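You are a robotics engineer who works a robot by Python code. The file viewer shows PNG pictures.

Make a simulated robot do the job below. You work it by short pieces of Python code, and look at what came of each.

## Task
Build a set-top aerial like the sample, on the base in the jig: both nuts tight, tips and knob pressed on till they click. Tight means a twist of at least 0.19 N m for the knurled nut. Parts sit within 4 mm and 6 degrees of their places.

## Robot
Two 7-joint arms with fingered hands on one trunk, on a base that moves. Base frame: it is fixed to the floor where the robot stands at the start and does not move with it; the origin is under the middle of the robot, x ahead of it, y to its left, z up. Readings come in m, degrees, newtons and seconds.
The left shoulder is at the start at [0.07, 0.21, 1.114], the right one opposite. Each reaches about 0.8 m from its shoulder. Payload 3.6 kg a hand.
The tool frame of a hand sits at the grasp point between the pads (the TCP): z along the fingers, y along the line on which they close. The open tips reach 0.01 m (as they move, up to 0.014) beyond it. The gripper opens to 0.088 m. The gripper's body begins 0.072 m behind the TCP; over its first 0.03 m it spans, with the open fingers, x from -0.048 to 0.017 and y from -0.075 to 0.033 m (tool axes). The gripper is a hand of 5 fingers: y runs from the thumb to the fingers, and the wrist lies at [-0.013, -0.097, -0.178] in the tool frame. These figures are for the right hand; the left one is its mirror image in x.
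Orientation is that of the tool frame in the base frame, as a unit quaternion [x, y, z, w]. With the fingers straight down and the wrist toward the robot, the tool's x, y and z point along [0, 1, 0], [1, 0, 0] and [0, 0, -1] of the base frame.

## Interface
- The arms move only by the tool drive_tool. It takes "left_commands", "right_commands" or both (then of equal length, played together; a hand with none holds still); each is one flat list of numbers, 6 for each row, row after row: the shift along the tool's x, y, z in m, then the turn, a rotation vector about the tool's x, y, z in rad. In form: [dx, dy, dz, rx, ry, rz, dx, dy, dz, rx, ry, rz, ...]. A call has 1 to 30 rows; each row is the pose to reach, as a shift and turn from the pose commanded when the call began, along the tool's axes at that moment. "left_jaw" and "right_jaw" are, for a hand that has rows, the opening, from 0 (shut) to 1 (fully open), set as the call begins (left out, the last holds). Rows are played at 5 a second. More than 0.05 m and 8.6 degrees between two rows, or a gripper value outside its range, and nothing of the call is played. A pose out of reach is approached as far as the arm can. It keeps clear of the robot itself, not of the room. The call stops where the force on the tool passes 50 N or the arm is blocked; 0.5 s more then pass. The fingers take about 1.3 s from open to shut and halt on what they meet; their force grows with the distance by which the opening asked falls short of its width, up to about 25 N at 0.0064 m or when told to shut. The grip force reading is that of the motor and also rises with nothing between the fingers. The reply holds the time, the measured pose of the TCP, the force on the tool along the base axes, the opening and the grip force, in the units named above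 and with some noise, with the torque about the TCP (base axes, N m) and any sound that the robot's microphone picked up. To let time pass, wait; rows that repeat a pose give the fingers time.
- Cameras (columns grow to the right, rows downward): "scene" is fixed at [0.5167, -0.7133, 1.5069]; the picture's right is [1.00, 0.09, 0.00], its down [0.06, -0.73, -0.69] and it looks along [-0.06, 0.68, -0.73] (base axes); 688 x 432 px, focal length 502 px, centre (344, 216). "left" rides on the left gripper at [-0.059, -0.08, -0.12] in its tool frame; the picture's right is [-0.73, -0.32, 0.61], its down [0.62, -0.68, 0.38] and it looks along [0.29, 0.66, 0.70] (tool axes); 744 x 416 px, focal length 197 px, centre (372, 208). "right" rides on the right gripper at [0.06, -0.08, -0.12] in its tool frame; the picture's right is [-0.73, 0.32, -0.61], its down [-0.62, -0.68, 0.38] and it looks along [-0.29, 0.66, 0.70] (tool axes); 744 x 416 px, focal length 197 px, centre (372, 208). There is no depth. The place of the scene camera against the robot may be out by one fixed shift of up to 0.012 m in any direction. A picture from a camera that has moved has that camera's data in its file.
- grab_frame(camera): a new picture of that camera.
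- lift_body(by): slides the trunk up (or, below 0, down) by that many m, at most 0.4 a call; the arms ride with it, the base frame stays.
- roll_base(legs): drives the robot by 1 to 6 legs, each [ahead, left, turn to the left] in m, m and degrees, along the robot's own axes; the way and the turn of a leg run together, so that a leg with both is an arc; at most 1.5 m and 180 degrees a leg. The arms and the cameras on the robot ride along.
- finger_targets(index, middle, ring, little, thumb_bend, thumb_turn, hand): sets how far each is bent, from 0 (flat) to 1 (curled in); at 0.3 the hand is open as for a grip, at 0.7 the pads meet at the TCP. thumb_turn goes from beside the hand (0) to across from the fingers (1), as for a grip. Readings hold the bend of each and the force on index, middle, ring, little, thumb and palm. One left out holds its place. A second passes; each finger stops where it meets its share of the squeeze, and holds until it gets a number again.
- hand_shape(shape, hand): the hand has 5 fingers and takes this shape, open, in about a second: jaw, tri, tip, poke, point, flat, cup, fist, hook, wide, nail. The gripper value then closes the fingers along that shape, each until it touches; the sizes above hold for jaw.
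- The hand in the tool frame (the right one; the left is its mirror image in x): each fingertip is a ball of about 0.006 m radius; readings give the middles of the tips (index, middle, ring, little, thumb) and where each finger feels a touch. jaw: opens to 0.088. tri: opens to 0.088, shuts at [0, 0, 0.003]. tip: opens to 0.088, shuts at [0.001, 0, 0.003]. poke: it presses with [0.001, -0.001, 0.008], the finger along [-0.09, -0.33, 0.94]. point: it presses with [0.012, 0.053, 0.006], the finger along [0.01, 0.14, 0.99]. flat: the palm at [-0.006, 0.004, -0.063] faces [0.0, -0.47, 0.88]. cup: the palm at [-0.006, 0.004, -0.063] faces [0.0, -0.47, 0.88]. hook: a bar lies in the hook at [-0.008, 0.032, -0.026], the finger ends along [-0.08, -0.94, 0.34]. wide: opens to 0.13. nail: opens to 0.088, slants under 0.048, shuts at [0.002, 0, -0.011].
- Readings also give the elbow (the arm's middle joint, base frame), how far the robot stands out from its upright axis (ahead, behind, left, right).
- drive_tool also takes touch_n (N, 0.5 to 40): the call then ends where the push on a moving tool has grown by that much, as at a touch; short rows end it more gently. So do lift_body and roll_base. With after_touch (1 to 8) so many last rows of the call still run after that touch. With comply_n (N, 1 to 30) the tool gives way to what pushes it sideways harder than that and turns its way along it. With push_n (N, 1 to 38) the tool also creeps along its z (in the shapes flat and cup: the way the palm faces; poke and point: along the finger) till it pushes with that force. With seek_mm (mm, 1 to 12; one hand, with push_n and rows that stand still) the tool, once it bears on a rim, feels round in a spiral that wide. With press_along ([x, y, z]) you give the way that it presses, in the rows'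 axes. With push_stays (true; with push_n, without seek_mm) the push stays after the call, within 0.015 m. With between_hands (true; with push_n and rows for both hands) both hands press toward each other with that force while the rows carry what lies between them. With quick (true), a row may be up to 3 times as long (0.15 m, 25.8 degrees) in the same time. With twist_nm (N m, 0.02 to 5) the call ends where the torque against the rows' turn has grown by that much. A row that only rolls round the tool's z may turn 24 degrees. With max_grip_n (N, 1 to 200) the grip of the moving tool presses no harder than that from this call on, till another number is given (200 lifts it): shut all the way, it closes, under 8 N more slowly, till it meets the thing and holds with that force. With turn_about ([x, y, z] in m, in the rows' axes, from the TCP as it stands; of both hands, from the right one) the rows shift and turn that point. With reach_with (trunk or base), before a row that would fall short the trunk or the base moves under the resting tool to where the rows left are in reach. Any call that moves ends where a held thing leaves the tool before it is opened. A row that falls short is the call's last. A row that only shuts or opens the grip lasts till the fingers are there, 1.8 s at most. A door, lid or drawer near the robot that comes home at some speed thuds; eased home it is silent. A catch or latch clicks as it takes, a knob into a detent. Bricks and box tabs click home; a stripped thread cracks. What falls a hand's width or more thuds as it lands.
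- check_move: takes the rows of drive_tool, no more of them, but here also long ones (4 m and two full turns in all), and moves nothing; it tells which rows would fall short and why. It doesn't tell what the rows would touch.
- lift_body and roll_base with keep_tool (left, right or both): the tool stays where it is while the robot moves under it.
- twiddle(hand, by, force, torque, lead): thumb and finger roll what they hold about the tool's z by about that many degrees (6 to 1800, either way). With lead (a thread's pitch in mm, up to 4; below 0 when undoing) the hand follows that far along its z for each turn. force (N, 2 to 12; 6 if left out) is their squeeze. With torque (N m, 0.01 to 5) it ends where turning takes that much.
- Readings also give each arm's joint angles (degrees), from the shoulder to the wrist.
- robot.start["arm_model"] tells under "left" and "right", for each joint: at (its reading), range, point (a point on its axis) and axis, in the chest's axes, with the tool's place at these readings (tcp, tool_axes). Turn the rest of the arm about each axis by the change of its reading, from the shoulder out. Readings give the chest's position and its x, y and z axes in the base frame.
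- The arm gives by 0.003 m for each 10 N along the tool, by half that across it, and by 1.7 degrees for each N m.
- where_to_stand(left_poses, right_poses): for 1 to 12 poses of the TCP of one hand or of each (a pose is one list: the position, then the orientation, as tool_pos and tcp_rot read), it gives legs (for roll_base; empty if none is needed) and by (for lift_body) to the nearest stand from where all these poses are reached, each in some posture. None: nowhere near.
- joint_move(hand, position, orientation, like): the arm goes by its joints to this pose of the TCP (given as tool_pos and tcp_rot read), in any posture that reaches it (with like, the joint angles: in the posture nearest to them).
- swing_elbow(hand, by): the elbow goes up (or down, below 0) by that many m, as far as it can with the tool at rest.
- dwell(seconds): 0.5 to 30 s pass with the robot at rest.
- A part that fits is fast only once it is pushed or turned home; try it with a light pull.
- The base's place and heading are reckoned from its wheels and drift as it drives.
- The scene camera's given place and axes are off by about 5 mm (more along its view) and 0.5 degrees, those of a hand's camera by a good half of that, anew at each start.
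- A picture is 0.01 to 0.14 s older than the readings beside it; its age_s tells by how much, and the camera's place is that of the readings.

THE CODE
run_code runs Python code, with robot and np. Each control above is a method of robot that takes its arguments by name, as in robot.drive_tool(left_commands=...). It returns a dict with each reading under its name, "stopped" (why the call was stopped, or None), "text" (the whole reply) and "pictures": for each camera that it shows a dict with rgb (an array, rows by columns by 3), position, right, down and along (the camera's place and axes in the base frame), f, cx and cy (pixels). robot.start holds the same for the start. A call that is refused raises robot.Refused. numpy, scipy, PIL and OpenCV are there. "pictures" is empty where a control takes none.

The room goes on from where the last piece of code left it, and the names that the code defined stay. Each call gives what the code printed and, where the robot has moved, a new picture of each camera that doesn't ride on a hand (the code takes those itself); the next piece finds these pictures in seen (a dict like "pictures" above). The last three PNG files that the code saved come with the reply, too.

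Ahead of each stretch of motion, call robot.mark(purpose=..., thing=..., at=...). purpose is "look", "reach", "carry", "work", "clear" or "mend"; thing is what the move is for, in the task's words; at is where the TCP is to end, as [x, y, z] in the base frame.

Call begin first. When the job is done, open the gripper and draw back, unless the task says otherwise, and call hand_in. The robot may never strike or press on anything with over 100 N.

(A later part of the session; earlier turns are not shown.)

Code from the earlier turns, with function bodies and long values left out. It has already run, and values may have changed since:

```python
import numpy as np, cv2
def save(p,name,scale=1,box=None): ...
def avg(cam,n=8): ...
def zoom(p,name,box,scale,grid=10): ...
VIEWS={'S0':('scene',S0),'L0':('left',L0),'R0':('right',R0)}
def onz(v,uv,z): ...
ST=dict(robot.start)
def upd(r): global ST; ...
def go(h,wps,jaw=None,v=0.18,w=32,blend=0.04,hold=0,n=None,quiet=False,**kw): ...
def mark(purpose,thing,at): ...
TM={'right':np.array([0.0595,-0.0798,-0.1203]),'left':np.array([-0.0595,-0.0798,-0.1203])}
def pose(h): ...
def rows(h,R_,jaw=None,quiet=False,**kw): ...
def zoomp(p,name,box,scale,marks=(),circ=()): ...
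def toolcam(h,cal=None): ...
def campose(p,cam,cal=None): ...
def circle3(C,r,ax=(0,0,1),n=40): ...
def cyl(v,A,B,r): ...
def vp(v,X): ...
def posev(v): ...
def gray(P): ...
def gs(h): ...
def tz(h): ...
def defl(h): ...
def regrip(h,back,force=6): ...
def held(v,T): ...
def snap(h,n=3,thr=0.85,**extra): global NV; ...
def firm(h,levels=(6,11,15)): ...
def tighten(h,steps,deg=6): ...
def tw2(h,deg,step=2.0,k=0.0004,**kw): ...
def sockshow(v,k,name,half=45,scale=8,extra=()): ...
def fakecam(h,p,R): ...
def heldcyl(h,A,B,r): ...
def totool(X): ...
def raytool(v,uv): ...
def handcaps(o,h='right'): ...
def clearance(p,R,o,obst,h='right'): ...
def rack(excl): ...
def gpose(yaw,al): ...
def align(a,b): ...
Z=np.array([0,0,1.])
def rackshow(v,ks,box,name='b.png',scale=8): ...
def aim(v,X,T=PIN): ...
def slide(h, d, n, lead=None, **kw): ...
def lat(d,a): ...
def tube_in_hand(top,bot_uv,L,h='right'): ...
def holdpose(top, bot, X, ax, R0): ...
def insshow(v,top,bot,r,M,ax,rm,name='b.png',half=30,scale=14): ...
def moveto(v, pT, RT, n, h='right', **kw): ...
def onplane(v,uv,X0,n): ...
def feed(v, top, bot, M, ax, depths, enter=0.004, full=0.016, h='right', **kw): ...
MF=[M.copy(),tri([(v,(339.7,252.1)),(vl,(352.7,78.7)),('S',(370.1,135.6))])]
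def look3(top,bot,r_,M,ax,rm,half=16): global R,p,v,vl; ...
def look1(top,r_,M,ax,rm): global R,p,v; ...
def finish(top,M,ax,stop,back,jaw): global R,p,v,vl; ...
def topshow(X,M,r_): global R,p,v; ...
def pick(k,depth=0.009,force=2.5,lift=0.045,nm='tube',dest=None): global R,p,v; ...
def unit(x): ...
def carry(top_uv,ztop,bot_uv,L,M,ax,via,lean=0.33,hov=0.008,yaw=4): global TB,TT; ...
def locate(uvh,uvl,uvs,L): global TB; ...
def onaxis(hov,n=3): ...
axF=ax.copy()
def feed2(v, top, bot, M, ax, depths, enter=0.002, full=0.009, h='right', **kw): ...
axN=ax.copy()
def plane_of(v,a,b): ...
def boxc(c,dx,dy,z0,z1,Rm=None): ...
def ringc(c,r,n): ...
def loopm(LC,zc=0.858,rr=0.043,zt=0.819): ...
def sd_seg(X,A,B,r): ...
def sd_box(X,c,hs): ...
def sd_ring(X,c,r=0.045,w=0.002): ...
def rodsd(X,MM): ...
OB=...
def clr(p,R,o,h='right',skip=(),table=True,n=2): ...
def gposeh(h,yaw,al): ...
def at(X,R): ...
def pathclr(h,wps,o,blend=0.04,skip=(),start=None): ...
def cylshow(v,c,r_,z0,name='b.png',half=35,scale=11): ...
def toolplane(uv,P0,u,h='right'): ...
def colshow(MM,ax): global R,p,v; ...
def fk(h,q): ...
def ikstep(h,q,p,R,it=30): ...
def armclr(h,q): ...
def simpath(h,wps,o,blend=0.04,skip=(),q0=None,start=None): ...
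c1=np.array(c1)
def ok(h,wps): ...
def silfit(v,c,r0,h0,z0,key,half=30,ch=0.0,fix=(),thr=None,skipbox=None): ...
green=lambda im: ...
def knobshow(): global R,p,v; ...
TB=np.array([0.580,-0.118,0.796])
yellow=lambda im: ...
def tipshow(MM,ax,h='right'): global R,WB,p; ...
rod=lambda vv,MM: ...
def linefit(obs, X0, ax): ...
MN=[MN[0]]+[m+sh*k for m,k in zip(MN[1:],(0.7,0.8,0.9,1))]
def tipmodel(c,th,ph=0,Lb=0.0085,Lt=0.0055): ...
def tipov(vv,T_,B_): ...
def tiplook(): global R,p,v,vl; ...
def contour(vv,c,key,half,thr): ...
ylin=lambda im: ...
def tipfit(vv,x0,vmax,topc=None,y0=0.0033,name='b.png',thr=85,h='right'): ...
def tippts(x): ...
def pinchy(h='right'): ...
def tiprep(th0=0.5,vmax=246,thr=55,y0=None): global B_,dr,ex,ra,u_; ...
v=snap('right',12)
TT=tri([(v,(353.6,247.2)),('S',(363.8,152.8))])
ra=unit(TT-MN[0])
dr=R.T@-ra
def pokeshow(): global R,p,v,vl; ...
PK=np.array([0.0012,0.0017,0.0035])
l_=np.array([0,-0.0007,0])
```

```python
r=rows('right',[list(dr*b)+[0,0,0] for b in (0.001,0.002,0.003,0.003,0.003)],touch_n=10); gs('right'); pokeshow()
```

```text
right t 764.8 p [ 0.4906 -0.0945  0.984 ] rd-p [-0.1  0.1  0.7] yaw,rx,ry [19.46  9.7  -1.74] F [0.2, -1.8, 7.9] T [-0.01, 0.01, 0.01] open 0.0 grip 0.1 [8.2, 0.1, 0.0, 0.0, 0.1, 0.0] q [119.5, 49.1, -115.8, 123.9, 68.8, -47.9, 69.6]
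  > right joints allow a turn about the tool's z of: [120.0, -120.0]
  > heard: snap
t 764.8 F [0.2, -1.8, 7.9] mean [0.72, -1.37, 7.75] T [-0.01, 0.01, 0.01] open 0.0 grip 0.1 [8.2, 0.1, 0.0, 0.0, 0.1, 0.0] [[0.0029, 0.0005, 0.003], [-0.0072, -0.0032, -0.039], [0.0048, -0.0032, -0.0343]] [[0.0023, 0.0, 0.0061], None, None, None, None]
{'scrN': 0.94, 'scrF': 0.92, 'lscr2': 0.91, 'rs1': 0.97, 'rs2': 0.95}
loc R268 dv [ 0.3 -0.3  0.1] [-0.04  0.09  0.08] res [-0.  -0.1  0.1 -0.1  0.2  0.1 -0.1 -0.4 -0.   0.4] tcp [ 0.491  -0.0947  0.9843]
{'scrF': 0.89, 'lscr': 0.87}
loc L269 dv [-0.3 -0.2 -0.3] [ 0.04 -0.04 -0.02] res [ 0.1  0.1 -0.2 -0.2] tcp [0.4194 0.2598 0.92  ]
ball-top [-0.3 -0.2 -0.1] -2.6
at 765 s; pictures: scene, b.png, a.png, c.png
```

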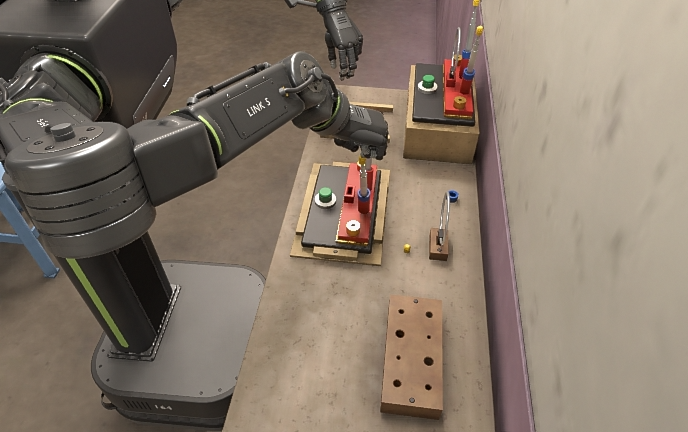

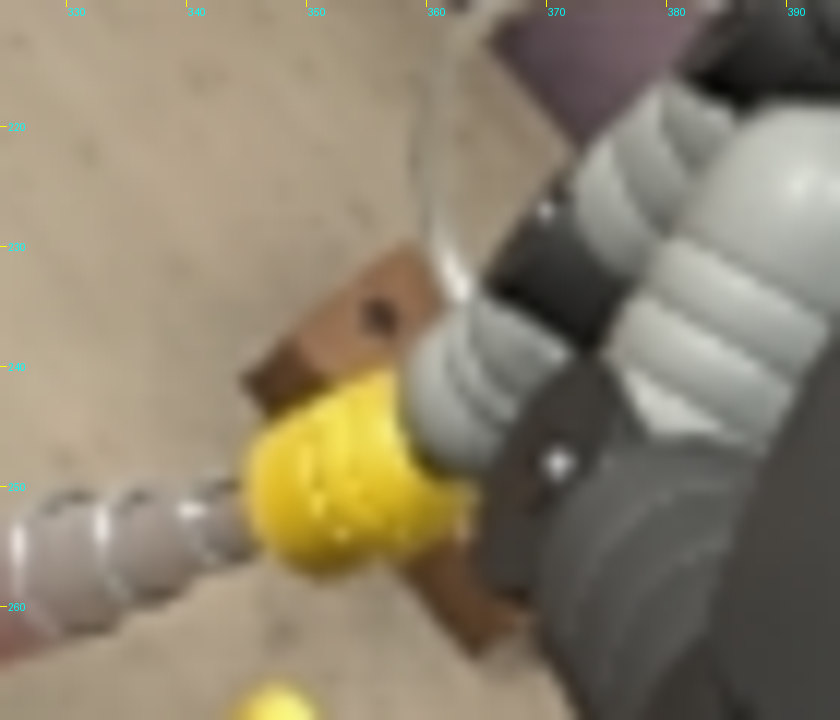

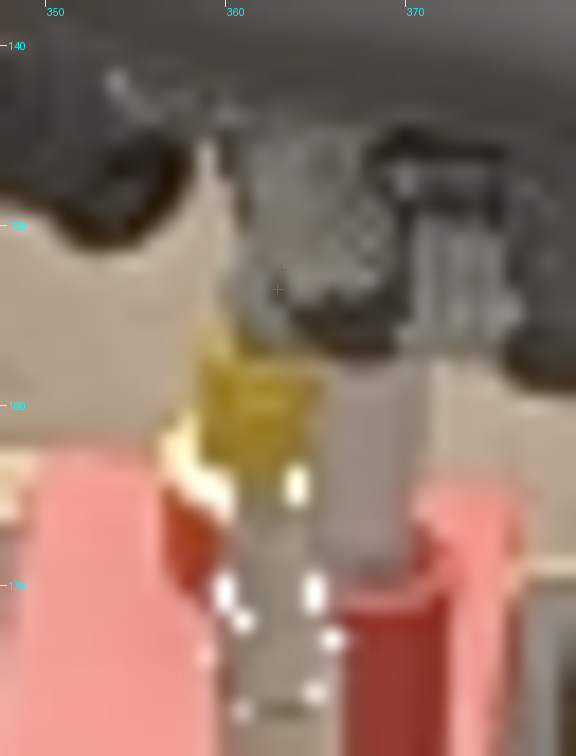

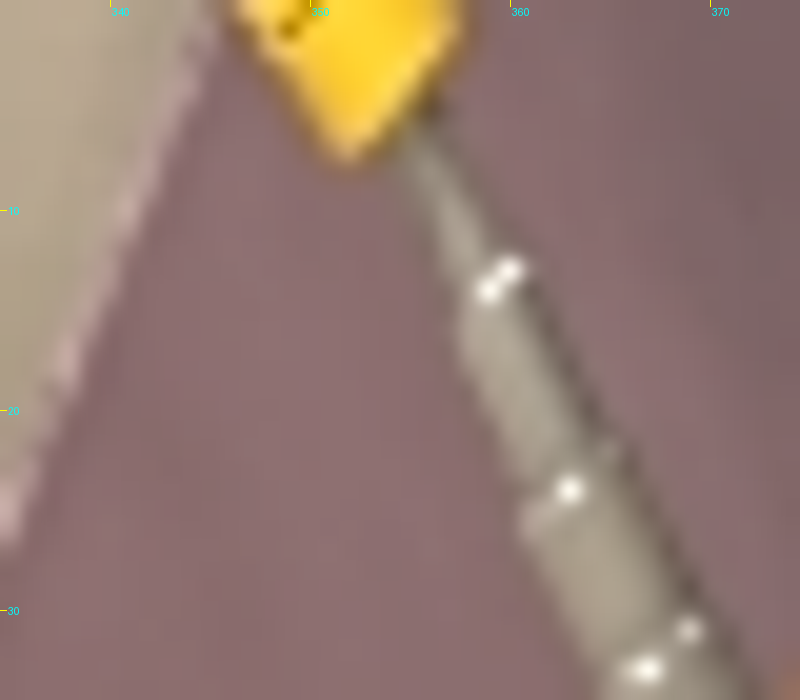

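```python
OB['tipN']=lambda X:sd_seg(X,MN[4]-0.007*axN,MN[4]+0.004*axN)-0.006 if sd_seg.__code__.co_argcount==3 else sd_seg(X,MN[4]-0.007*axN,MN[4]+0.004*axN,0.006)
OB['jig']=lambda X:sd_box(X,(0.455,-0.027,0.79),(0.075,0.125,0.01))
p,R=pose('right'); pr=p+0.025*ra; res=[]
for yw in (15,30,45,60,75):
    for al in (-15,-8,0):
        R_=gpose(yw,al); pk=at((TB[0],TB[1],0.787),R_)
        print(yw,al,end=' '); simpath('right',[(pr,R),((0.53,-0.17,1.0),gpose(yw/2+10,al/2)),(pk+[0,-0.01,0.13],R_),(pk,R_)],0.024,skip=('tipN',))
```

```text
15 -15 [(-9.0, 'rodN', 'cam', 730), (9.0, 'rodN', 'idx', 0), (10.0, 'holder', 'mid', 800), (12.0, 'ring', 'palm', 790), (13.0, 'holder', 'idx', 790), (15.0, 'ring', 'mid', 730)]
q [  91.   39. -120.   91.   63.  -25.   64.] elbow [ 0.322 -0.382  1.102]
15 -8 [(-23.0, 'rodN', 'cam', 720), (9.0, 'rodN', 'idx', 0), (11.0, 'holder', 'idx', 800), (12.0, 'ring', 'palm', 790), (16.0, 'ring', 'ring', 740), (18.0, 'ring', 'idx', 660)]
q [  93.   37. -121.   93.   55.  -32.   69.] elbow [ 0.329 -0.372  1.108]
15 0 [(-28.0, 'rodN', 'cam', 770), (9.0, 'rodN', 'idx', 0), (10, 'tipN', 'fore', 790), (11.0, 'holder', 'idx', 800), (14.0, 'ring', 'palm', 780), (15, 'rodN', 'fore', 790)]
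q [  94.   34. -123.   95.   50.  -39.   73.] elbow [ 0.337 -0.357  1.115]
30 -15 [(-1.0, 'ring', 'palm', 790), (7.0, 'holder', 'ring', 800), (7.0, 'ring', 'ring', 730), (9.0, 'rodN', 'idx', 0), (13.0, 'rodN', 'cam', 730), (18.0, 'holder', 'idx', 780)]
q [  89.   39. -117.   85.   98.  -23.   15.] elbow [ 0.323 -0.381  1.092]
30 -8 [(0.0, 'rodN', 'cam', 720), (2.0, 'ring', 'palm', 790), (9.0, 'rodN', 'idx', 0), (11.0, 'holder', 'ring', 800), (11.0, 'ring', 'ring', 720), (16.0, 'holder', 'idx', 790)]
q [  93.   37. -121.   88.   79.  -24.   33.] elbow [ 0.328 -0.373  1.107]
30 0 [(-10.0, 'rodN', 'cam', 710), (8.0, 'ring', 'palm', 770), (9.0, 'rodN', 'idx', 0), (14.0, 'holder', 'mid', 800), (14.0, 'ring', 'lit', 730), (15.0, 'ring', 'ring', 680)]
q [  94.   36. -122.   92.   62.  -29.   48.] elbow [ 0.332 -0.367  1.112]
45 -15 [(-11.0, 'ring', 'palm', 770), (-2.0, 'ring', 'lit', 730), (6.0, 'holder', 'ring', 800), (7.0, 'ring', 'ring', 680), (9.0, 'rodN', 'idx', 0), (22.0, 'table', '', 800)]
q [  83.   38. -107.   76.  118.  -35.  -20.] elbow [ 0.324 -0.374  1.069]
45 -8 [(-4.0, 'ring', 'palm', 760), (2.0, 'ring', 'lit', 730), (9.0, 'rodN', 'idx', 0), (10.0, 'holder', 'ring', 800), (10.0, 'ring', 'ring', 680), (21.0, 'holder', 'idx', 780)]
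q [  87.   38. -113.   81.  107.  -29.  -10.] elbow [ 0.326 -0.374  1.086]
45 0 [(4.0, 'ring', 'palm', 760), (7.0, 'ring', 'lit', 730), (9.0, 'rodN', 'idx', 0), (13.0, 'rodN', 'cam', 710), (14.0, 'ring', 'ring', 670), (15.0, 'holder', 'ring', 800)]
q [  92.   37. -120.   87.   88.  -25.    8.] elbow [ 0.33  -0.37   1.106]
60 -15 [(-17.0, 'ring', 'palm', 750), (-8.0, 'ring', 'lit', 710), (6.0, 'holder', 'ring', 800), (9.0, 'rodN', 'idx', 0), (10.0, 'ring', 'ring', 650), (22.0, 'table', '', 800)]
q [  80.   33. -102.   65.  128.  -48.  -44.] elbow [ 0.335 -0.353  1.056]
60 -8 [(-8.0, 'ring', 'palm', 750), (-5.0, 'ring', 'lit', 730), (9.0, 'rodN', 'idx', 0), (10.0, 'holder', 'ring', 800), (13.0, 'ring', 'ring', 650), (24.0, 'table', '', 800)]
q [  82.   36. -105.   72.  121.  -41.  -38.] elbow [ 0.33  -0.364  1.067]
60 0 [(2.0, 'ring', 'palm', 750), (4.0, 'ring', 'lit', 730), (9.0, 'rodN', 'idx', 0), (15.0, 'holder', 'ring', 800), (15.0, 'ring', 'ring', 660), (25.0, 'table', '', 800)]
q [  86.   37. -111.   80.  110.  -32.  -29.] elbow [ 0.328 -0.371  1.083]
75 -15 [(-18.0, 'ring', 'palm', 740), (-8.0, 'ring', 'lit', 700), (7.0, 'holder', 'ring', 800), (9.0, 'rodN', 'idx', 0), (18.0, 'ring', 'ring', 630), (22, 'ring', 'w2', 800)]
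q [  78.   26. -100.   51.  133.  -63.  -62.] elbow [ 0.349 -0.319  1.048]
75 -8 [(-9.0, 'ring', 'palm', 740), (-5.0, 'ring', 'lit', 720), (9.0, 'rodN', 'idx', 0), (11.0, 'holder', 'ring', 800), (22.0, 'ring', 'ring', 630), (24.0, 'table', '', 800)]
q [  80.   31. -101.   62.  128.  -54.  -59.] elbow [ 0.341 -0.341  1.057]
75 0 [(1.0, 'ring', 'palm', 750), (4.0, 'ring', 'lit', 730), (9.0, 'rodN', 'idx', 0), (17.0, 'holder', 'ring', 800), (24.0, 'ring', 'ring', 640), (25.0, 'table', '', 800)]
q [  82.   35. -104.   72.  121.  -44.  -55.] elbow [ 0.333 -0.36   1.067]
at 765 s; pictures: none, as the robot has not moved
```

```python
for yw,al in [(12,-24),(18,-24),(25,-24),(12,-20)]:
    Rl=gposeh('left',yw,al); pk=at((c1[0],c1[1],0.787),Rl)
    W=[((0.53,0.17,0.95),gposeh('left',-15,-12)),((0.63,0.075,0.90),Rl),(pk+[0,0,0.035],Rl),(pk,Rl)]
    print(yw,al); q=simpath('left',W,0.033); print(ok('left',W))
RFl=align(Z,axF)@gposeh('left',-6,-24)
for X in (MF[4]+0.015*axF,MF[3],MF[2],MF[1],MF[0]+0.007*axF): print(clr(at(X,RFl),RFl,0.022,'left',n=4))
```

```text
12 -24
[(18.0, 'table', '', 800), (19.0, 'sbase', 'lit', 390), (22.0, 'sbase', 'palm', 500), (27.0, 'sbase', 'ring', 350), (28.0, 'ped', 'palm', 730), (28.0, 'sbase', 'idx', 260)]
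q [  84.   17. -113.   67.   52.  -35.  100.] elbow [0.367 0.276 1.068]
every row is in reach
18 -24
[(18.0, 'table', '', 800), (19.0, 'sbase', 'lit', 390), (20, 'rodF', 'fore', 610), (23.0, 'sbase', 'palm', 490), (27, 'rodF', 'wrist', 610), (27.0, 'sbase', 'ring', 350)]
q [  84.   16. -113.   68.   48.  -40.  108.] elbow [0.368 0.271 1.068]
every row is in reach
25 -24
[(6, 'rodF', 'fore', 660), (14, 'rodF', 'wrist', 620), (18.0, 'table', '', 800), (20.0, 'sbase', 'lit', 390), (25.0, 'sbase', 'palm', 490), (26.0, 'sbase', 'ring', 350)]
q [  84.   14. -113.   69.   46.  -46.  117.] elbow [0.369 0.263 1.068]
every row is in reach
12 -20
[(21.0, 'table', '', 800), (22.0, 'sbase', 'lit', 400), (26, 'rodF', 'fore', 680), (28.0, 'sbase', 'idx', 260), (28.0, 'sbase', 'palm', 500), (29.0, 'sbase', 'ring', 350)]
q [  86.   15. -115.   66.   55.  -38.   97.] elbow [0.37  0.266 1.074]
every row is in reach
[(12.0, 'rodF', 'th'), (119.0, 'sbase', 'lit'), (122.0, 'rodN', 'idx'), (122.0, 'tipN', 'idx')]
[(3.0, 'rodF', 'th'), (102.0, 'sbase', 'lit'), (104.0, 'rodN', 'idx'), (105.0, 'nutF', 'th')]
[(4.0, 'rodF', 'th'), (95.0, 'nutF', 'th'), (97.0, 'rodN', 'idx'), (97.0, 'sbase', 'lit')]
[(2.0, 'rodF', 'th'), (85.0, 'nutF', 'th'), (91.0, 'rodN', 'idx'), (91.0, 'slot', 'th')]
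[(2.0, 'rodF', 'th'), (30.0, 'slot', 'th'), (35.0, 'nutF', 'lit'), (38.0, 'brk', 'th')]
at 765 s; pictures: scene
```

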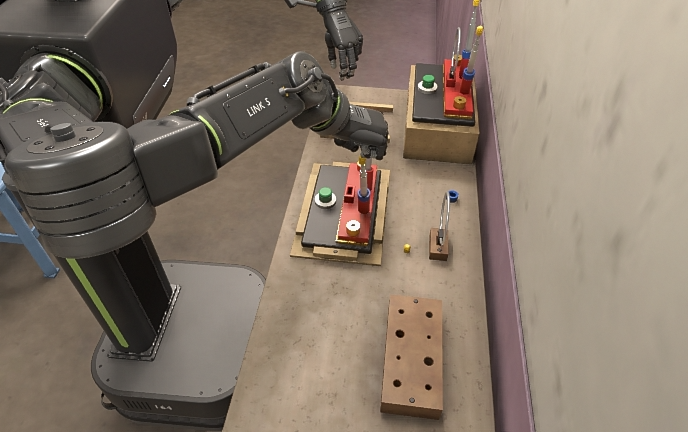

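```python
p,R=pose('right'); PKR=np.array([0.58,-0.30,0.93]); 
W=[(p+0.03*ra,R),((0.53,-0.18,1.0),gpose(12,-5)),(PKR,gpose(5,0))]
simpath('right',W,0.02,skip=('tipN',))
mark('clear','yellow tip',PKR)
r=go('right',W,blend=0.02)
v=snap('right',6); save(VIEWS[v][1],'a.png',2)
vl=snap('left',10,thr=0.8); zoom(VIEWS[vl][1],'b.png',(310,0,440,135),7)
VIEWS['S']=('scene',avg('scene',12)); zoom(VIEWS['S'][1],'c.png',(300,100,420,260),6)
```

```text
[(7.0, 'rodN', 'idx', 0), (36.0, 'rodN', 'th', 240), (104.0, 'rack', 'th', 600), (106.0, 'wall', 'idx', 600), (109, 'tipN', 'w2', 0), (112.0, 'rodF', 'idx', 0)]
q [ 115.   59. -124.   99.   76.  -46.   42.] elbow [ 0.235 -0.459  1.171]
right t 768.1 p [ 0.5805 -0.2979  0.9269] rd-p [-0.3 -0.4  1. ] yaw,rx,ry [ 4.99  0.17 -0.05] F [0.0, -0.2, -0.2] T [-0.03, -0.03, 0.01] open 0.0 grip 0.1 [0.0, 0.1, 0.0, 0.0, 0.0, 0.0] q [115.6, 59.8, -124.3, 100.6, 75.3, -46.1, 43.6]
  > right joints allow a turn about the tool's z of: [90.0, -90.0]
{'lscr': 0.91, 'lscr2': 0.93, 'rs1': 0.96, 'rs2': 0.92}
loc R270 dv [ 0.6  0.8 -0.1] [-0.09  0.05  0.06] res [ 0.4 -0.1 -0.2  0.1  0.1 -0.3 -0.2  0.6] tcp [ 0.58   -0.2991  0.927 ]
{'scrF': 0.89, 'lscr': 0.83, 'lscr2': 0.81, 'rs1': 0.86}
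loc L271 dv [-0.1  0.3  0.1] [-0.   -0.02  0.02] res [-0.   0.3  0.3 -4.  -0.2  0.1 -0.1  0.4] tcp [0.4193 0.2601 0.921 ]
at 768 s; pictures: scene, a.png, b.png, c.png
```

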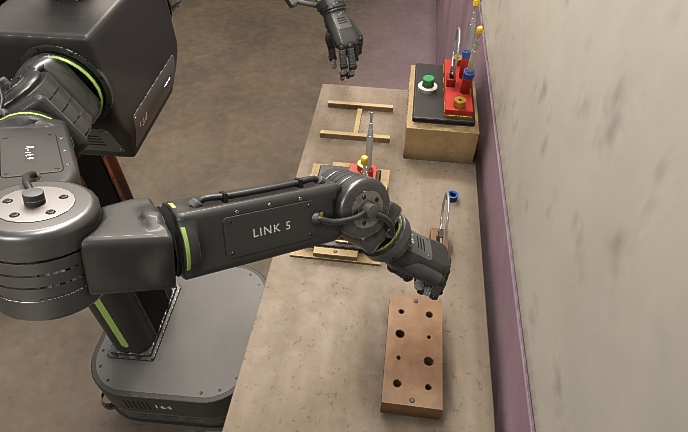

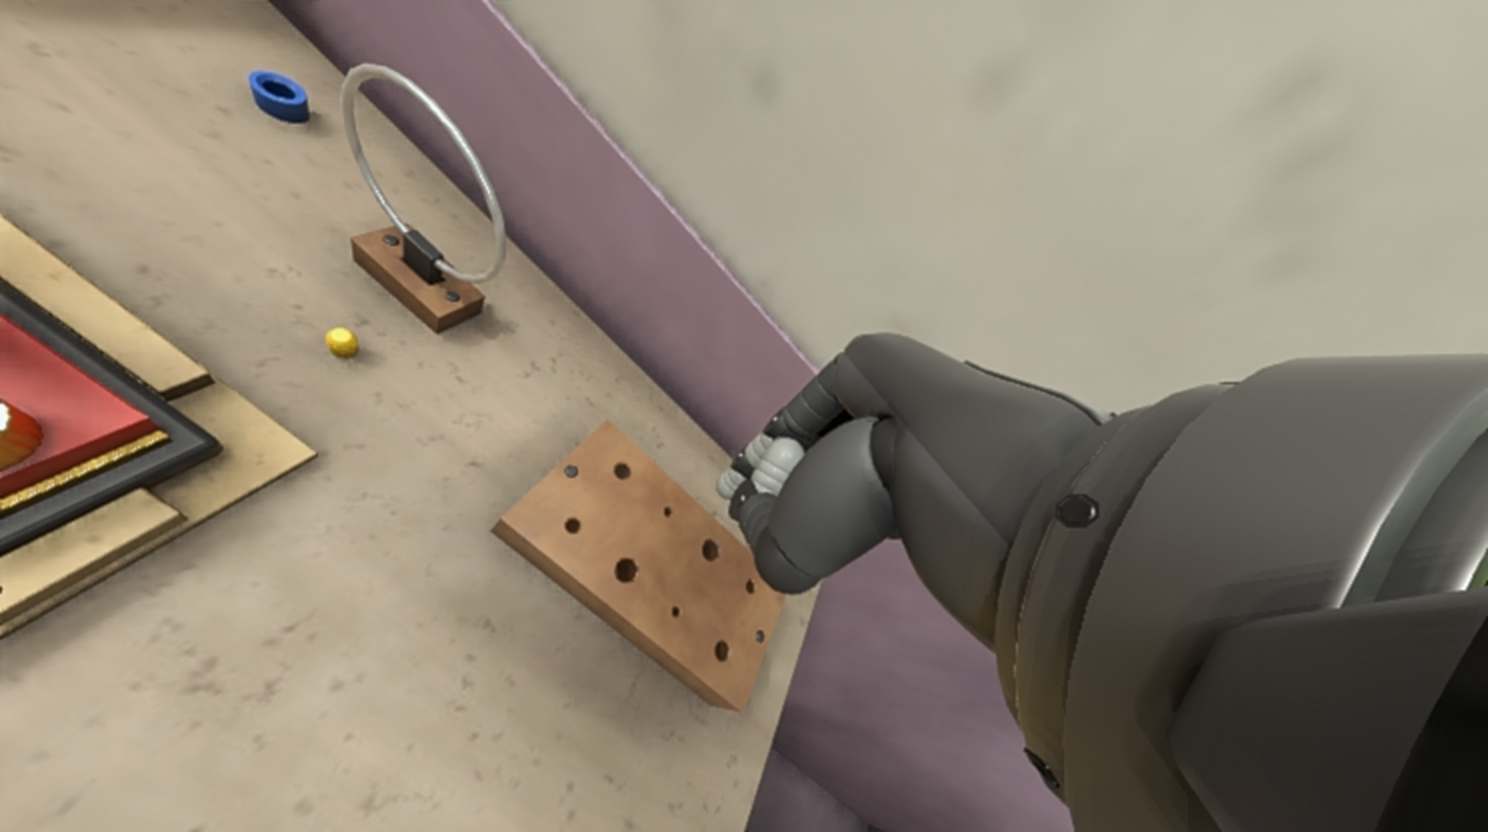

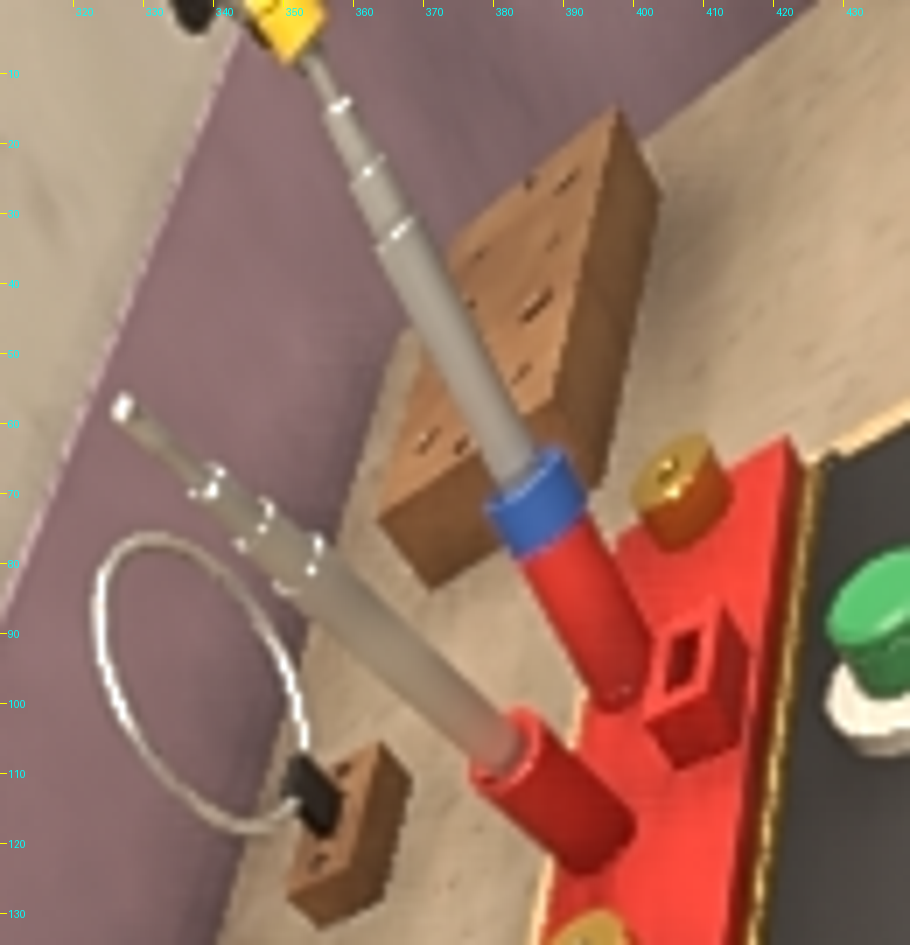

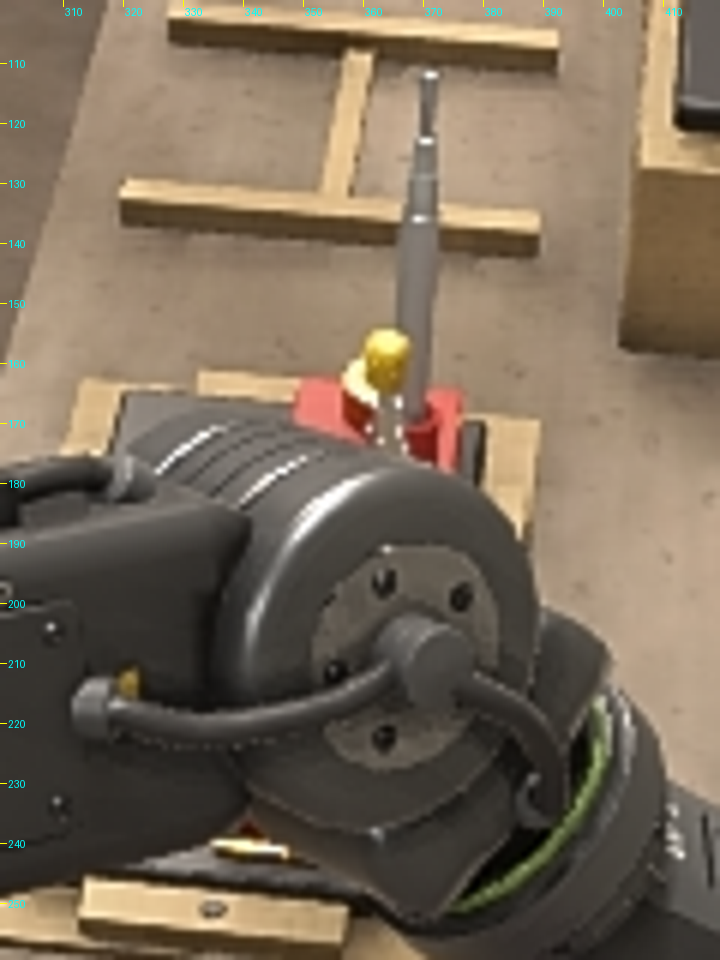

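```python
Rl=gposeh('left',12,-23); pk=at((c1[0],c1[1],0.787),Rl); hv=pk+[0,0.004,0.035]
mark('reach','blue collar',hv)
r=upd(robot.hand_shape(shape='tip',hand='left'))
W=[((0.53,0.165,0.955),gposeh('left',-15,-12)),((0.63,0.07,0.90),Rl),(hv,Rl)]
simpath('left',W,0.05)
r=go('left',W,jaw=0.034/0.088,max_grip_n=3)
vl=snap('left',8); save(VIEWS[vl][1],'a.png',2); cylshow(vl,c1,0.0115,0.78,half=28,scale=13); gs('left')
```

```text
[(23.0, 'sbase', 'lit', 390), (24.0, 'sbase', 'palm', 500), (27.0, 'wall', 'idx', 600), (32.0, 'ped', 'palm', 600), (32.0, 'sbase', 'ring', 340), (34.0, 'ped', 'lit', 570)]
q [  89.   19. -113.   72.   56.  -38.   98.] elbow [0.369 0.287 1.092]
left t 774.2 p [0.6698 0.0332 0.8244] rd-p [0.9 1.3 1. ] yaw,rx,ry [ 13.2  -22.29  -5.15] F [-0.1, -0.3, 1.0] T [-0.05, 0.0, 0.07] open 0.035 grip 0.0 [0.1, 0.0, 0.1, 0.1, 0.0, 0.0] q [89.3, 20.1, -113.0, 73.7, 54.7, -38.9, 98.8]
  > left joints allow a turn about the tool's z of: [90.0, -70.0]
{}
box (365, 232, 421, 288) 13
t 774.2 F [-0.1, -0.3, 1.0] mean [0.11, -0.04, -0.56] T [-0.05, 0.0, 0.07] open 0.035 grip 0.0 [0.1, 0.0, 0.1, 0.1, 0.0, 0.0] [[0.0, 0.0234, 0.0018], [0.0065, -0.0031, -0.0386], [0.0, -0.0239, 0.0034]] [[-0.0071, 0.0089, 0.0031], [0.0055, 0.0068, 0.0026], None, None, [0.0093, -0.0031, -0.0031]]
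at 774 s; pictures: scene, a.png, b.png
```

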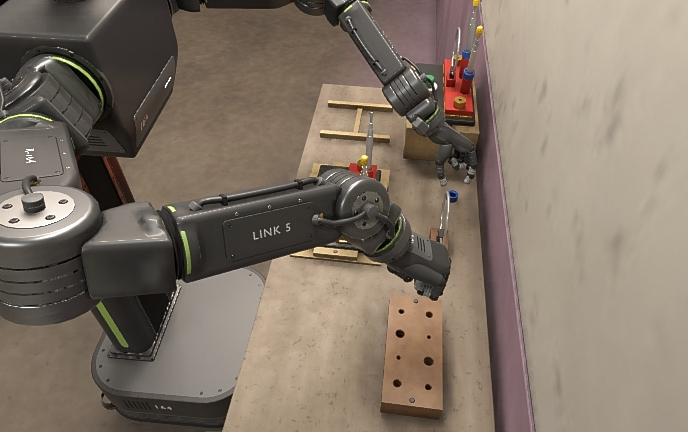

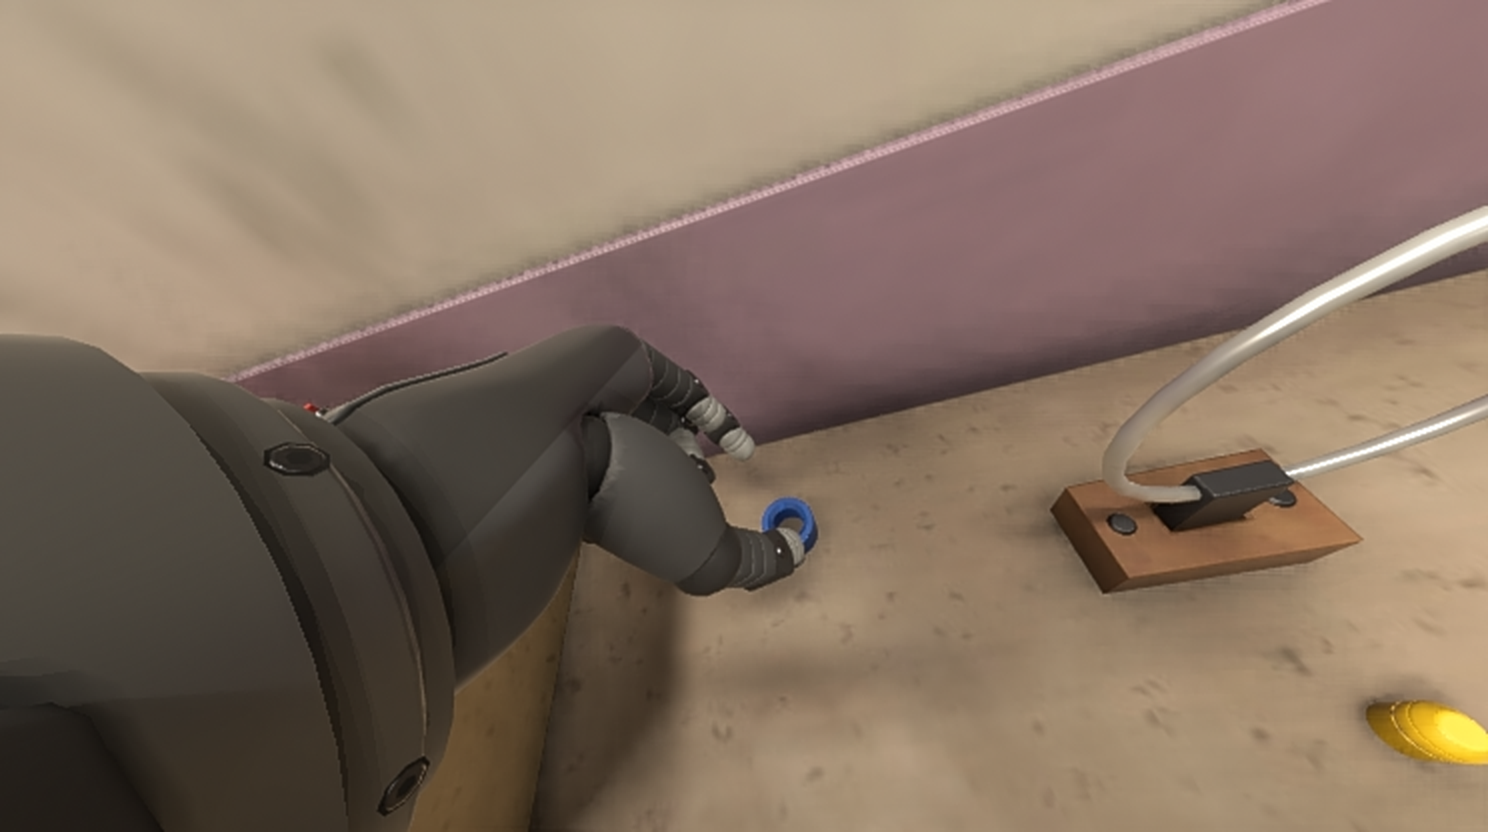

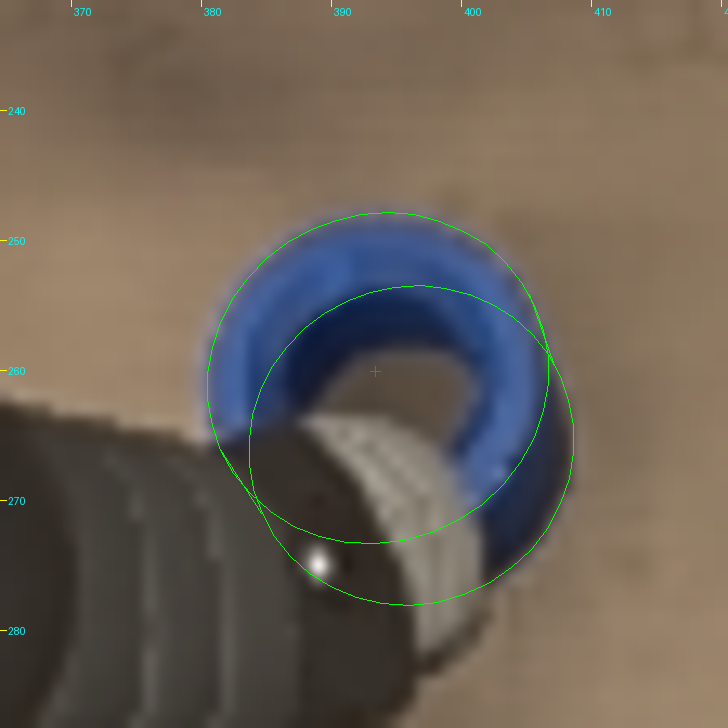

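```python
T_=np.array(ST['left_fingertips'])[[0,4]]; VIEWS['_l']=('left',toolcam('left')); p,R=posev(vl)
bl=lambda vv,X,o:vp(vv,circle3(X,0.006,X-o))
zoomp(VIEWS[vl][1],'b.png',(350,200,420,295),9,[vp('_l',t) for t in T_],[bl('_l',t,TM['left']) for t in T_])
VIEWS['S']=('scene',avg('scene',16)); oS=campose(VIEWS['S'][1],'scene')[0]
zoomp(VIEWS['S'][1],'a.png',(428,160,484,210),16,[],[bl('S',p+R@t,oS) for t in T_]+cyl('S',c1,[c1[0],c1[1],0.78],0.0115))
T2=np.array([[0.0006,0.0154,0.0037],[-0.0007,-0.0157,0.0031]])
zoomp(VIEWS['R242'][1],'c.png',(340,210,400,280),10,[],[bl('_t',t,TM['right']) for t in T2]+[bl('_t',t+[-0.0005,0.002,0],TM['right']) for t in T2])
```

```text
at 774 s; pictures: b.png, a.png, c.png
```

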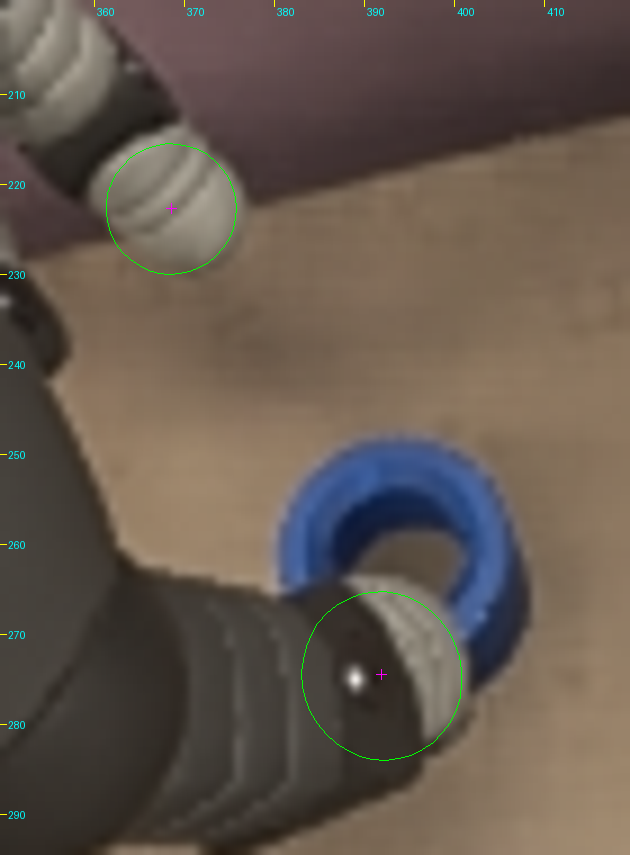

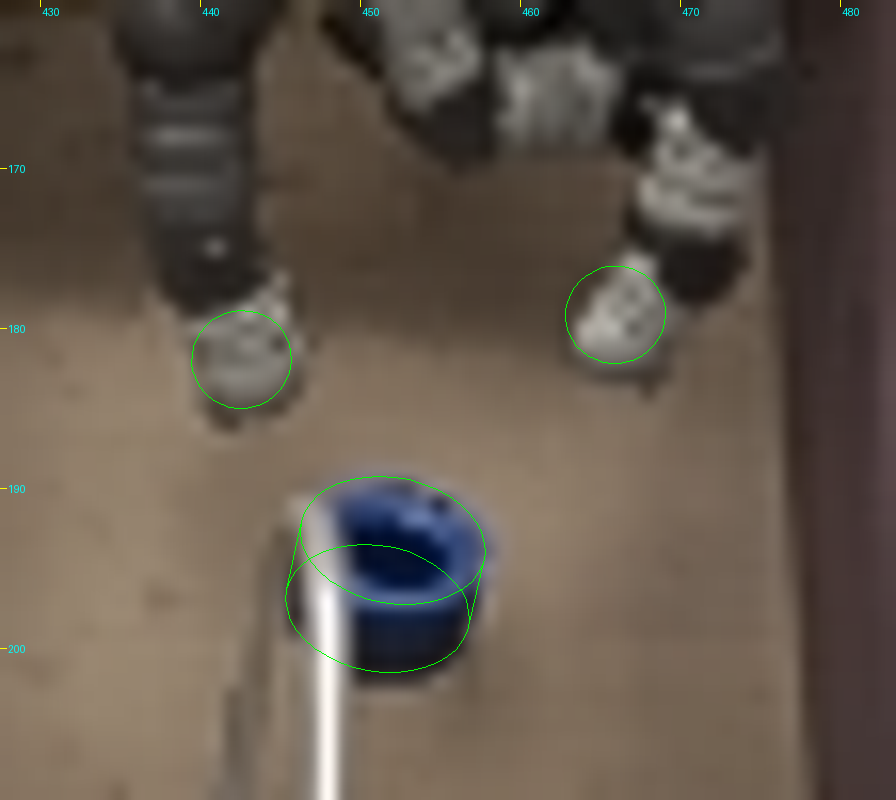

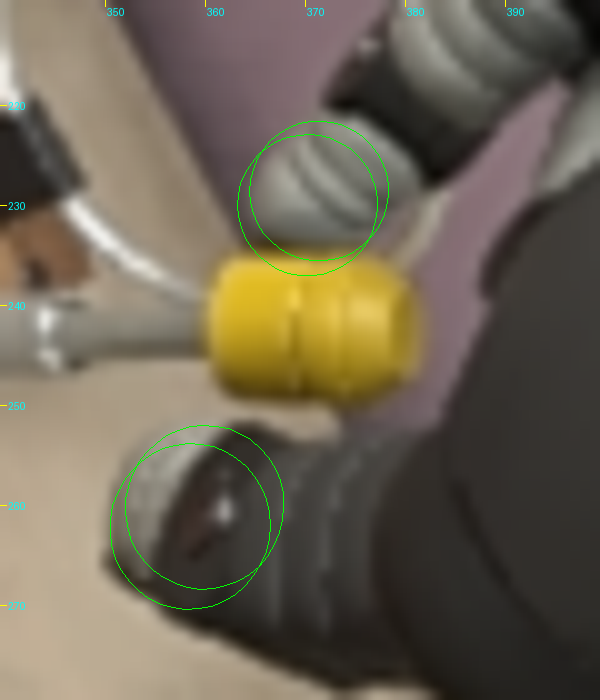

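```python
PINL=np.array([-0.0004,-0.0002,0.003]); blue=lambda im:(im[...,2]-im[...,0])/(im.sum(-1)+20)
cc=onz(vl,(393.3,260.3),0.792); print(cc)
mark('reach','blue collar',at([cc[0],cc[1],0.787],R))
d=aim(vl,[cc[0],cc[1],0.7885],PINL); r=slide('left',d,8,lead=R.T@lat(R@d,Z),touch_n=3)
vl=snap('left',8); p,R=posev(vl); cylshow(vl,cc,0.0115,0.78,half=32,scale=12); print(aim(vl,[cc[0],cc[1],0.787],PINL)); gs('left')
VIEWS['S']=('scene',avg('scene',12)); zoomp(VIEWS['S'][1],'a.png',(426,175,480,215),16,[],[bl('S',p+R@t,oS) for t in T_]+cyl('S',cc,[cc[0],cc[1],0.78],0.0115))
```

```text
[0.6702 0.0275 0.792 ]
left t 776.5 p [0.6708 0.029  0.7914] rd-p [-1.   2.   0.2] yaw,rx,ry [ 13.17 -22.3   -5.17] F [0.5, 0.0, 0.0] T [-0.03, -0.02, -0.02] open 0.035 grip 0.0 [0.0, 0.0, 0.1, 0.1, 0.0, 0.1] q [84.9, 18.3, -112.7, 69.8, 51.2, -36.8, 100.0]
  > left joints allow a turn about the tool's z of: [80.0, -60.0]
{}
box (347, 213, 411, 277) 12
[ 0.0009 -0.0007  0.0015]
t 776.5 F [0.5, 0.0, 0.0] mean [0.11, -0.04, -0.56] T [-0.03, -0.02, -0.02] open 0.035 grip 0.0 [0.0, 0.0, 0.1, 0.1, 0.0, 0.1] [[0.0, 0.0234, 0.0018], [0.0065, -0.0031, -0.0386], [0.0, -0.0239, 0.0034]] [[-0.0071, 0.0089, 0.0031], [0.0055, 0.0068, 0.0026], None, None, [0.0093, -0.0031, -0.0031]]
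at 777 s; pictures: scene, b.png, a.png
```

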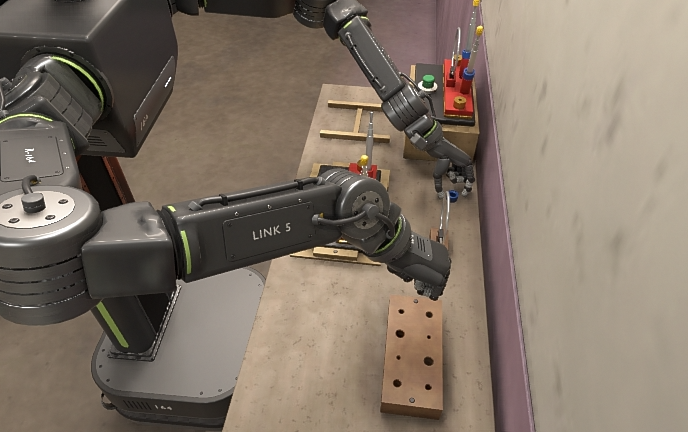

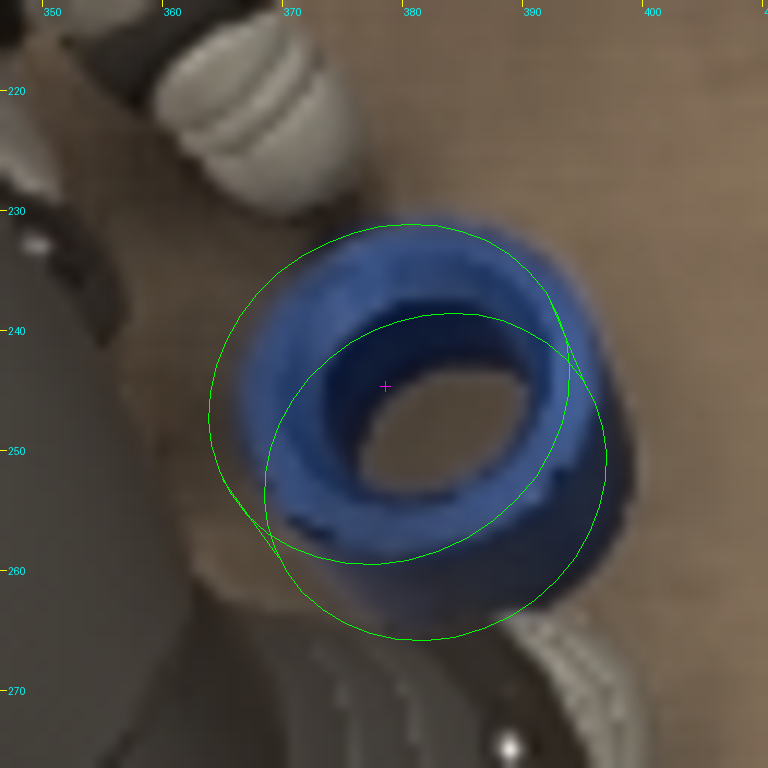

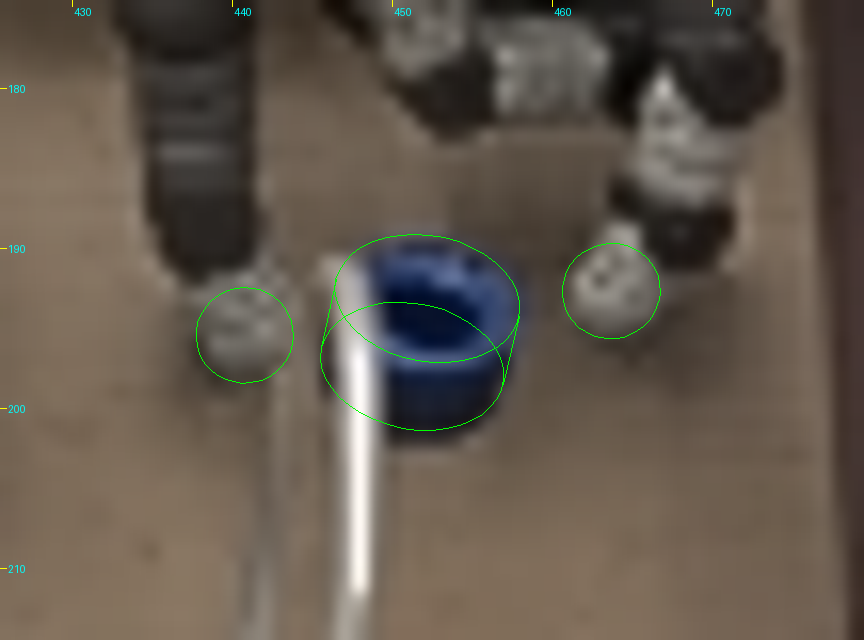

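```python
cc=onz(vl,(381.2,244.3),0.792); d=aim(vl,[cc[0],cc[1],0.787],PINL); print(cc,d)
r=rows('left',[list(d*0.7)+[0,0,0],list(d)+[0,0,0]])
vl=snap('left',6); p,R=posev(vl); x=silfit(vl,cc,0.0115,0.012,0.78,blue,half=26,ch=0.0005,thr=0.0,fix='rh'); d=aim(vl,[x[0],x[1],0.787],PINL); print(d)
```

```text
[0.6705 0.0259 0.792 ] [-0.0006 -0.0008  0.0022]
left t 777.2 p [0.6697 0.0282 0.791 ] rd-p [-0.4  1.8 -0.8] yaw,rx,ry [ 13.26 -22.29  -5.2 ] F [0.5, 0.0, 2.1] T [-0.02, 0.07, -0.02] open 0.0346 grip 0.0 [0.1, 0.0, 0.0, 0.0, 1.9, 0.1] q [84.7, 18.1, -112.6, 69.7, 51.0, -36.9, 100.2]
  > left joints allow a turn about the tool's z of: [80.0, -60.0]
{}
[0.671  0.0259 0.0115 0.012 ] rms 0.58
[-0.0004  0.001   0.0016]
at 777 s; pictures: scene, b.png
```

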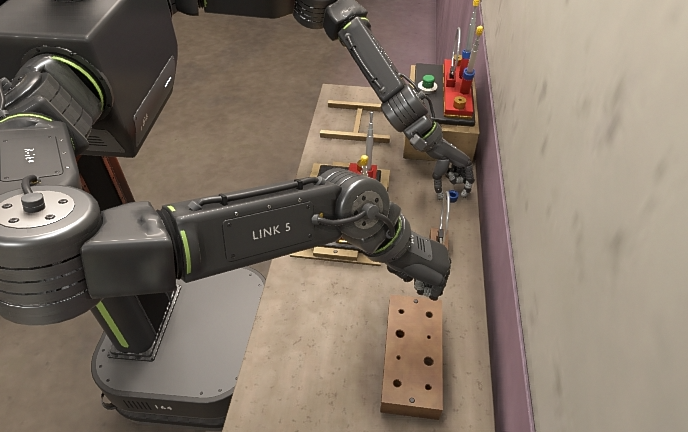

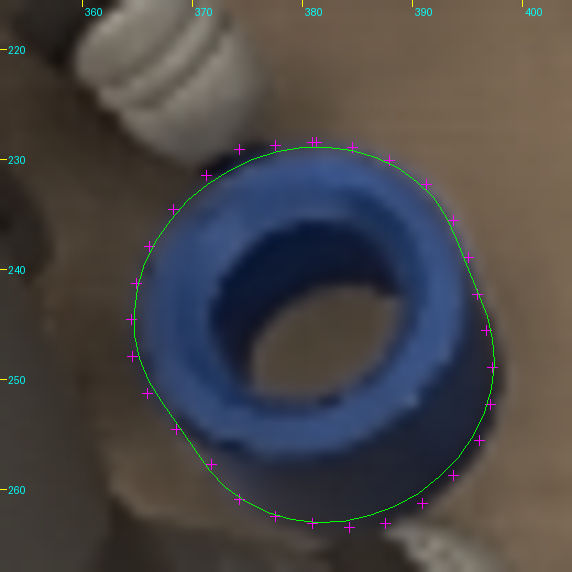

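```python
d=R.T@np.array([0,0,0.0008])
r=rows('left',[list(d)+[0,0,0]]*4,jaw=0,max_grip_n=3); gs('left')
vl=snap('left',8); p,R=posev(vl); x=silfit(vl,cc+[0,0,0.001],0.0118,0.012,0.781,blue,half=26,ch=0.0005,thr=0.0,fix='rh',skipbox=(360,254,400,275))
CBt=R.T@(np.array([x[0],x[1],0.781])-p); CT=R.T@(np.array([x[0],x[1],0.793])-p); print(CBt,CT,(CBt+CT)/2)
```

```text
left t 779.0 p [0.6699 0.027  0.7894] rd-p [0.3 3.8 0.4] yaw,rx,ry [ 13.25 -22.41  -5.24] F [0.1, 0.3, 0.3] T [-0.02, 0.0, 0.0] open 0.017 grip 3.1 [3.4, 0.0, 0.1, 0.1, 3.8, 0.1] q [84.7, 18.1, -112.6, 69.8, 50.8, -37.0, 100.3]
  > left joints allow a turn about the tool's z of: [80.0, -60.0]
t 779.0 F [0.1, 0.3, 0.3] mean [-0.17, -0.42, 1.62] T [-0.02, 0.0, 0.0] open 0.017 grip 3.1 [3.4, 0.0, 0.1, 0.1, 3.8, 0.1] [[-0.0008, 0.0152, 0.0041], [0.008, -0.0019, -0.044], [-0.0015, -0.0156, 0.0026]] [[-0.0002, 0.0119, 0.0032], None, None, None, [-0.0004, -0.0122, 0.0035]]
{}
[0.6706 0.0256 0.0118 0.012 ] rms 0.4
[0.0019 0.0004 0.0083] [-0.0027  0.0004 -0.0028] [-0.0004  0.0004  0.0027]
at 779 s; pictures: scene, b.png
```

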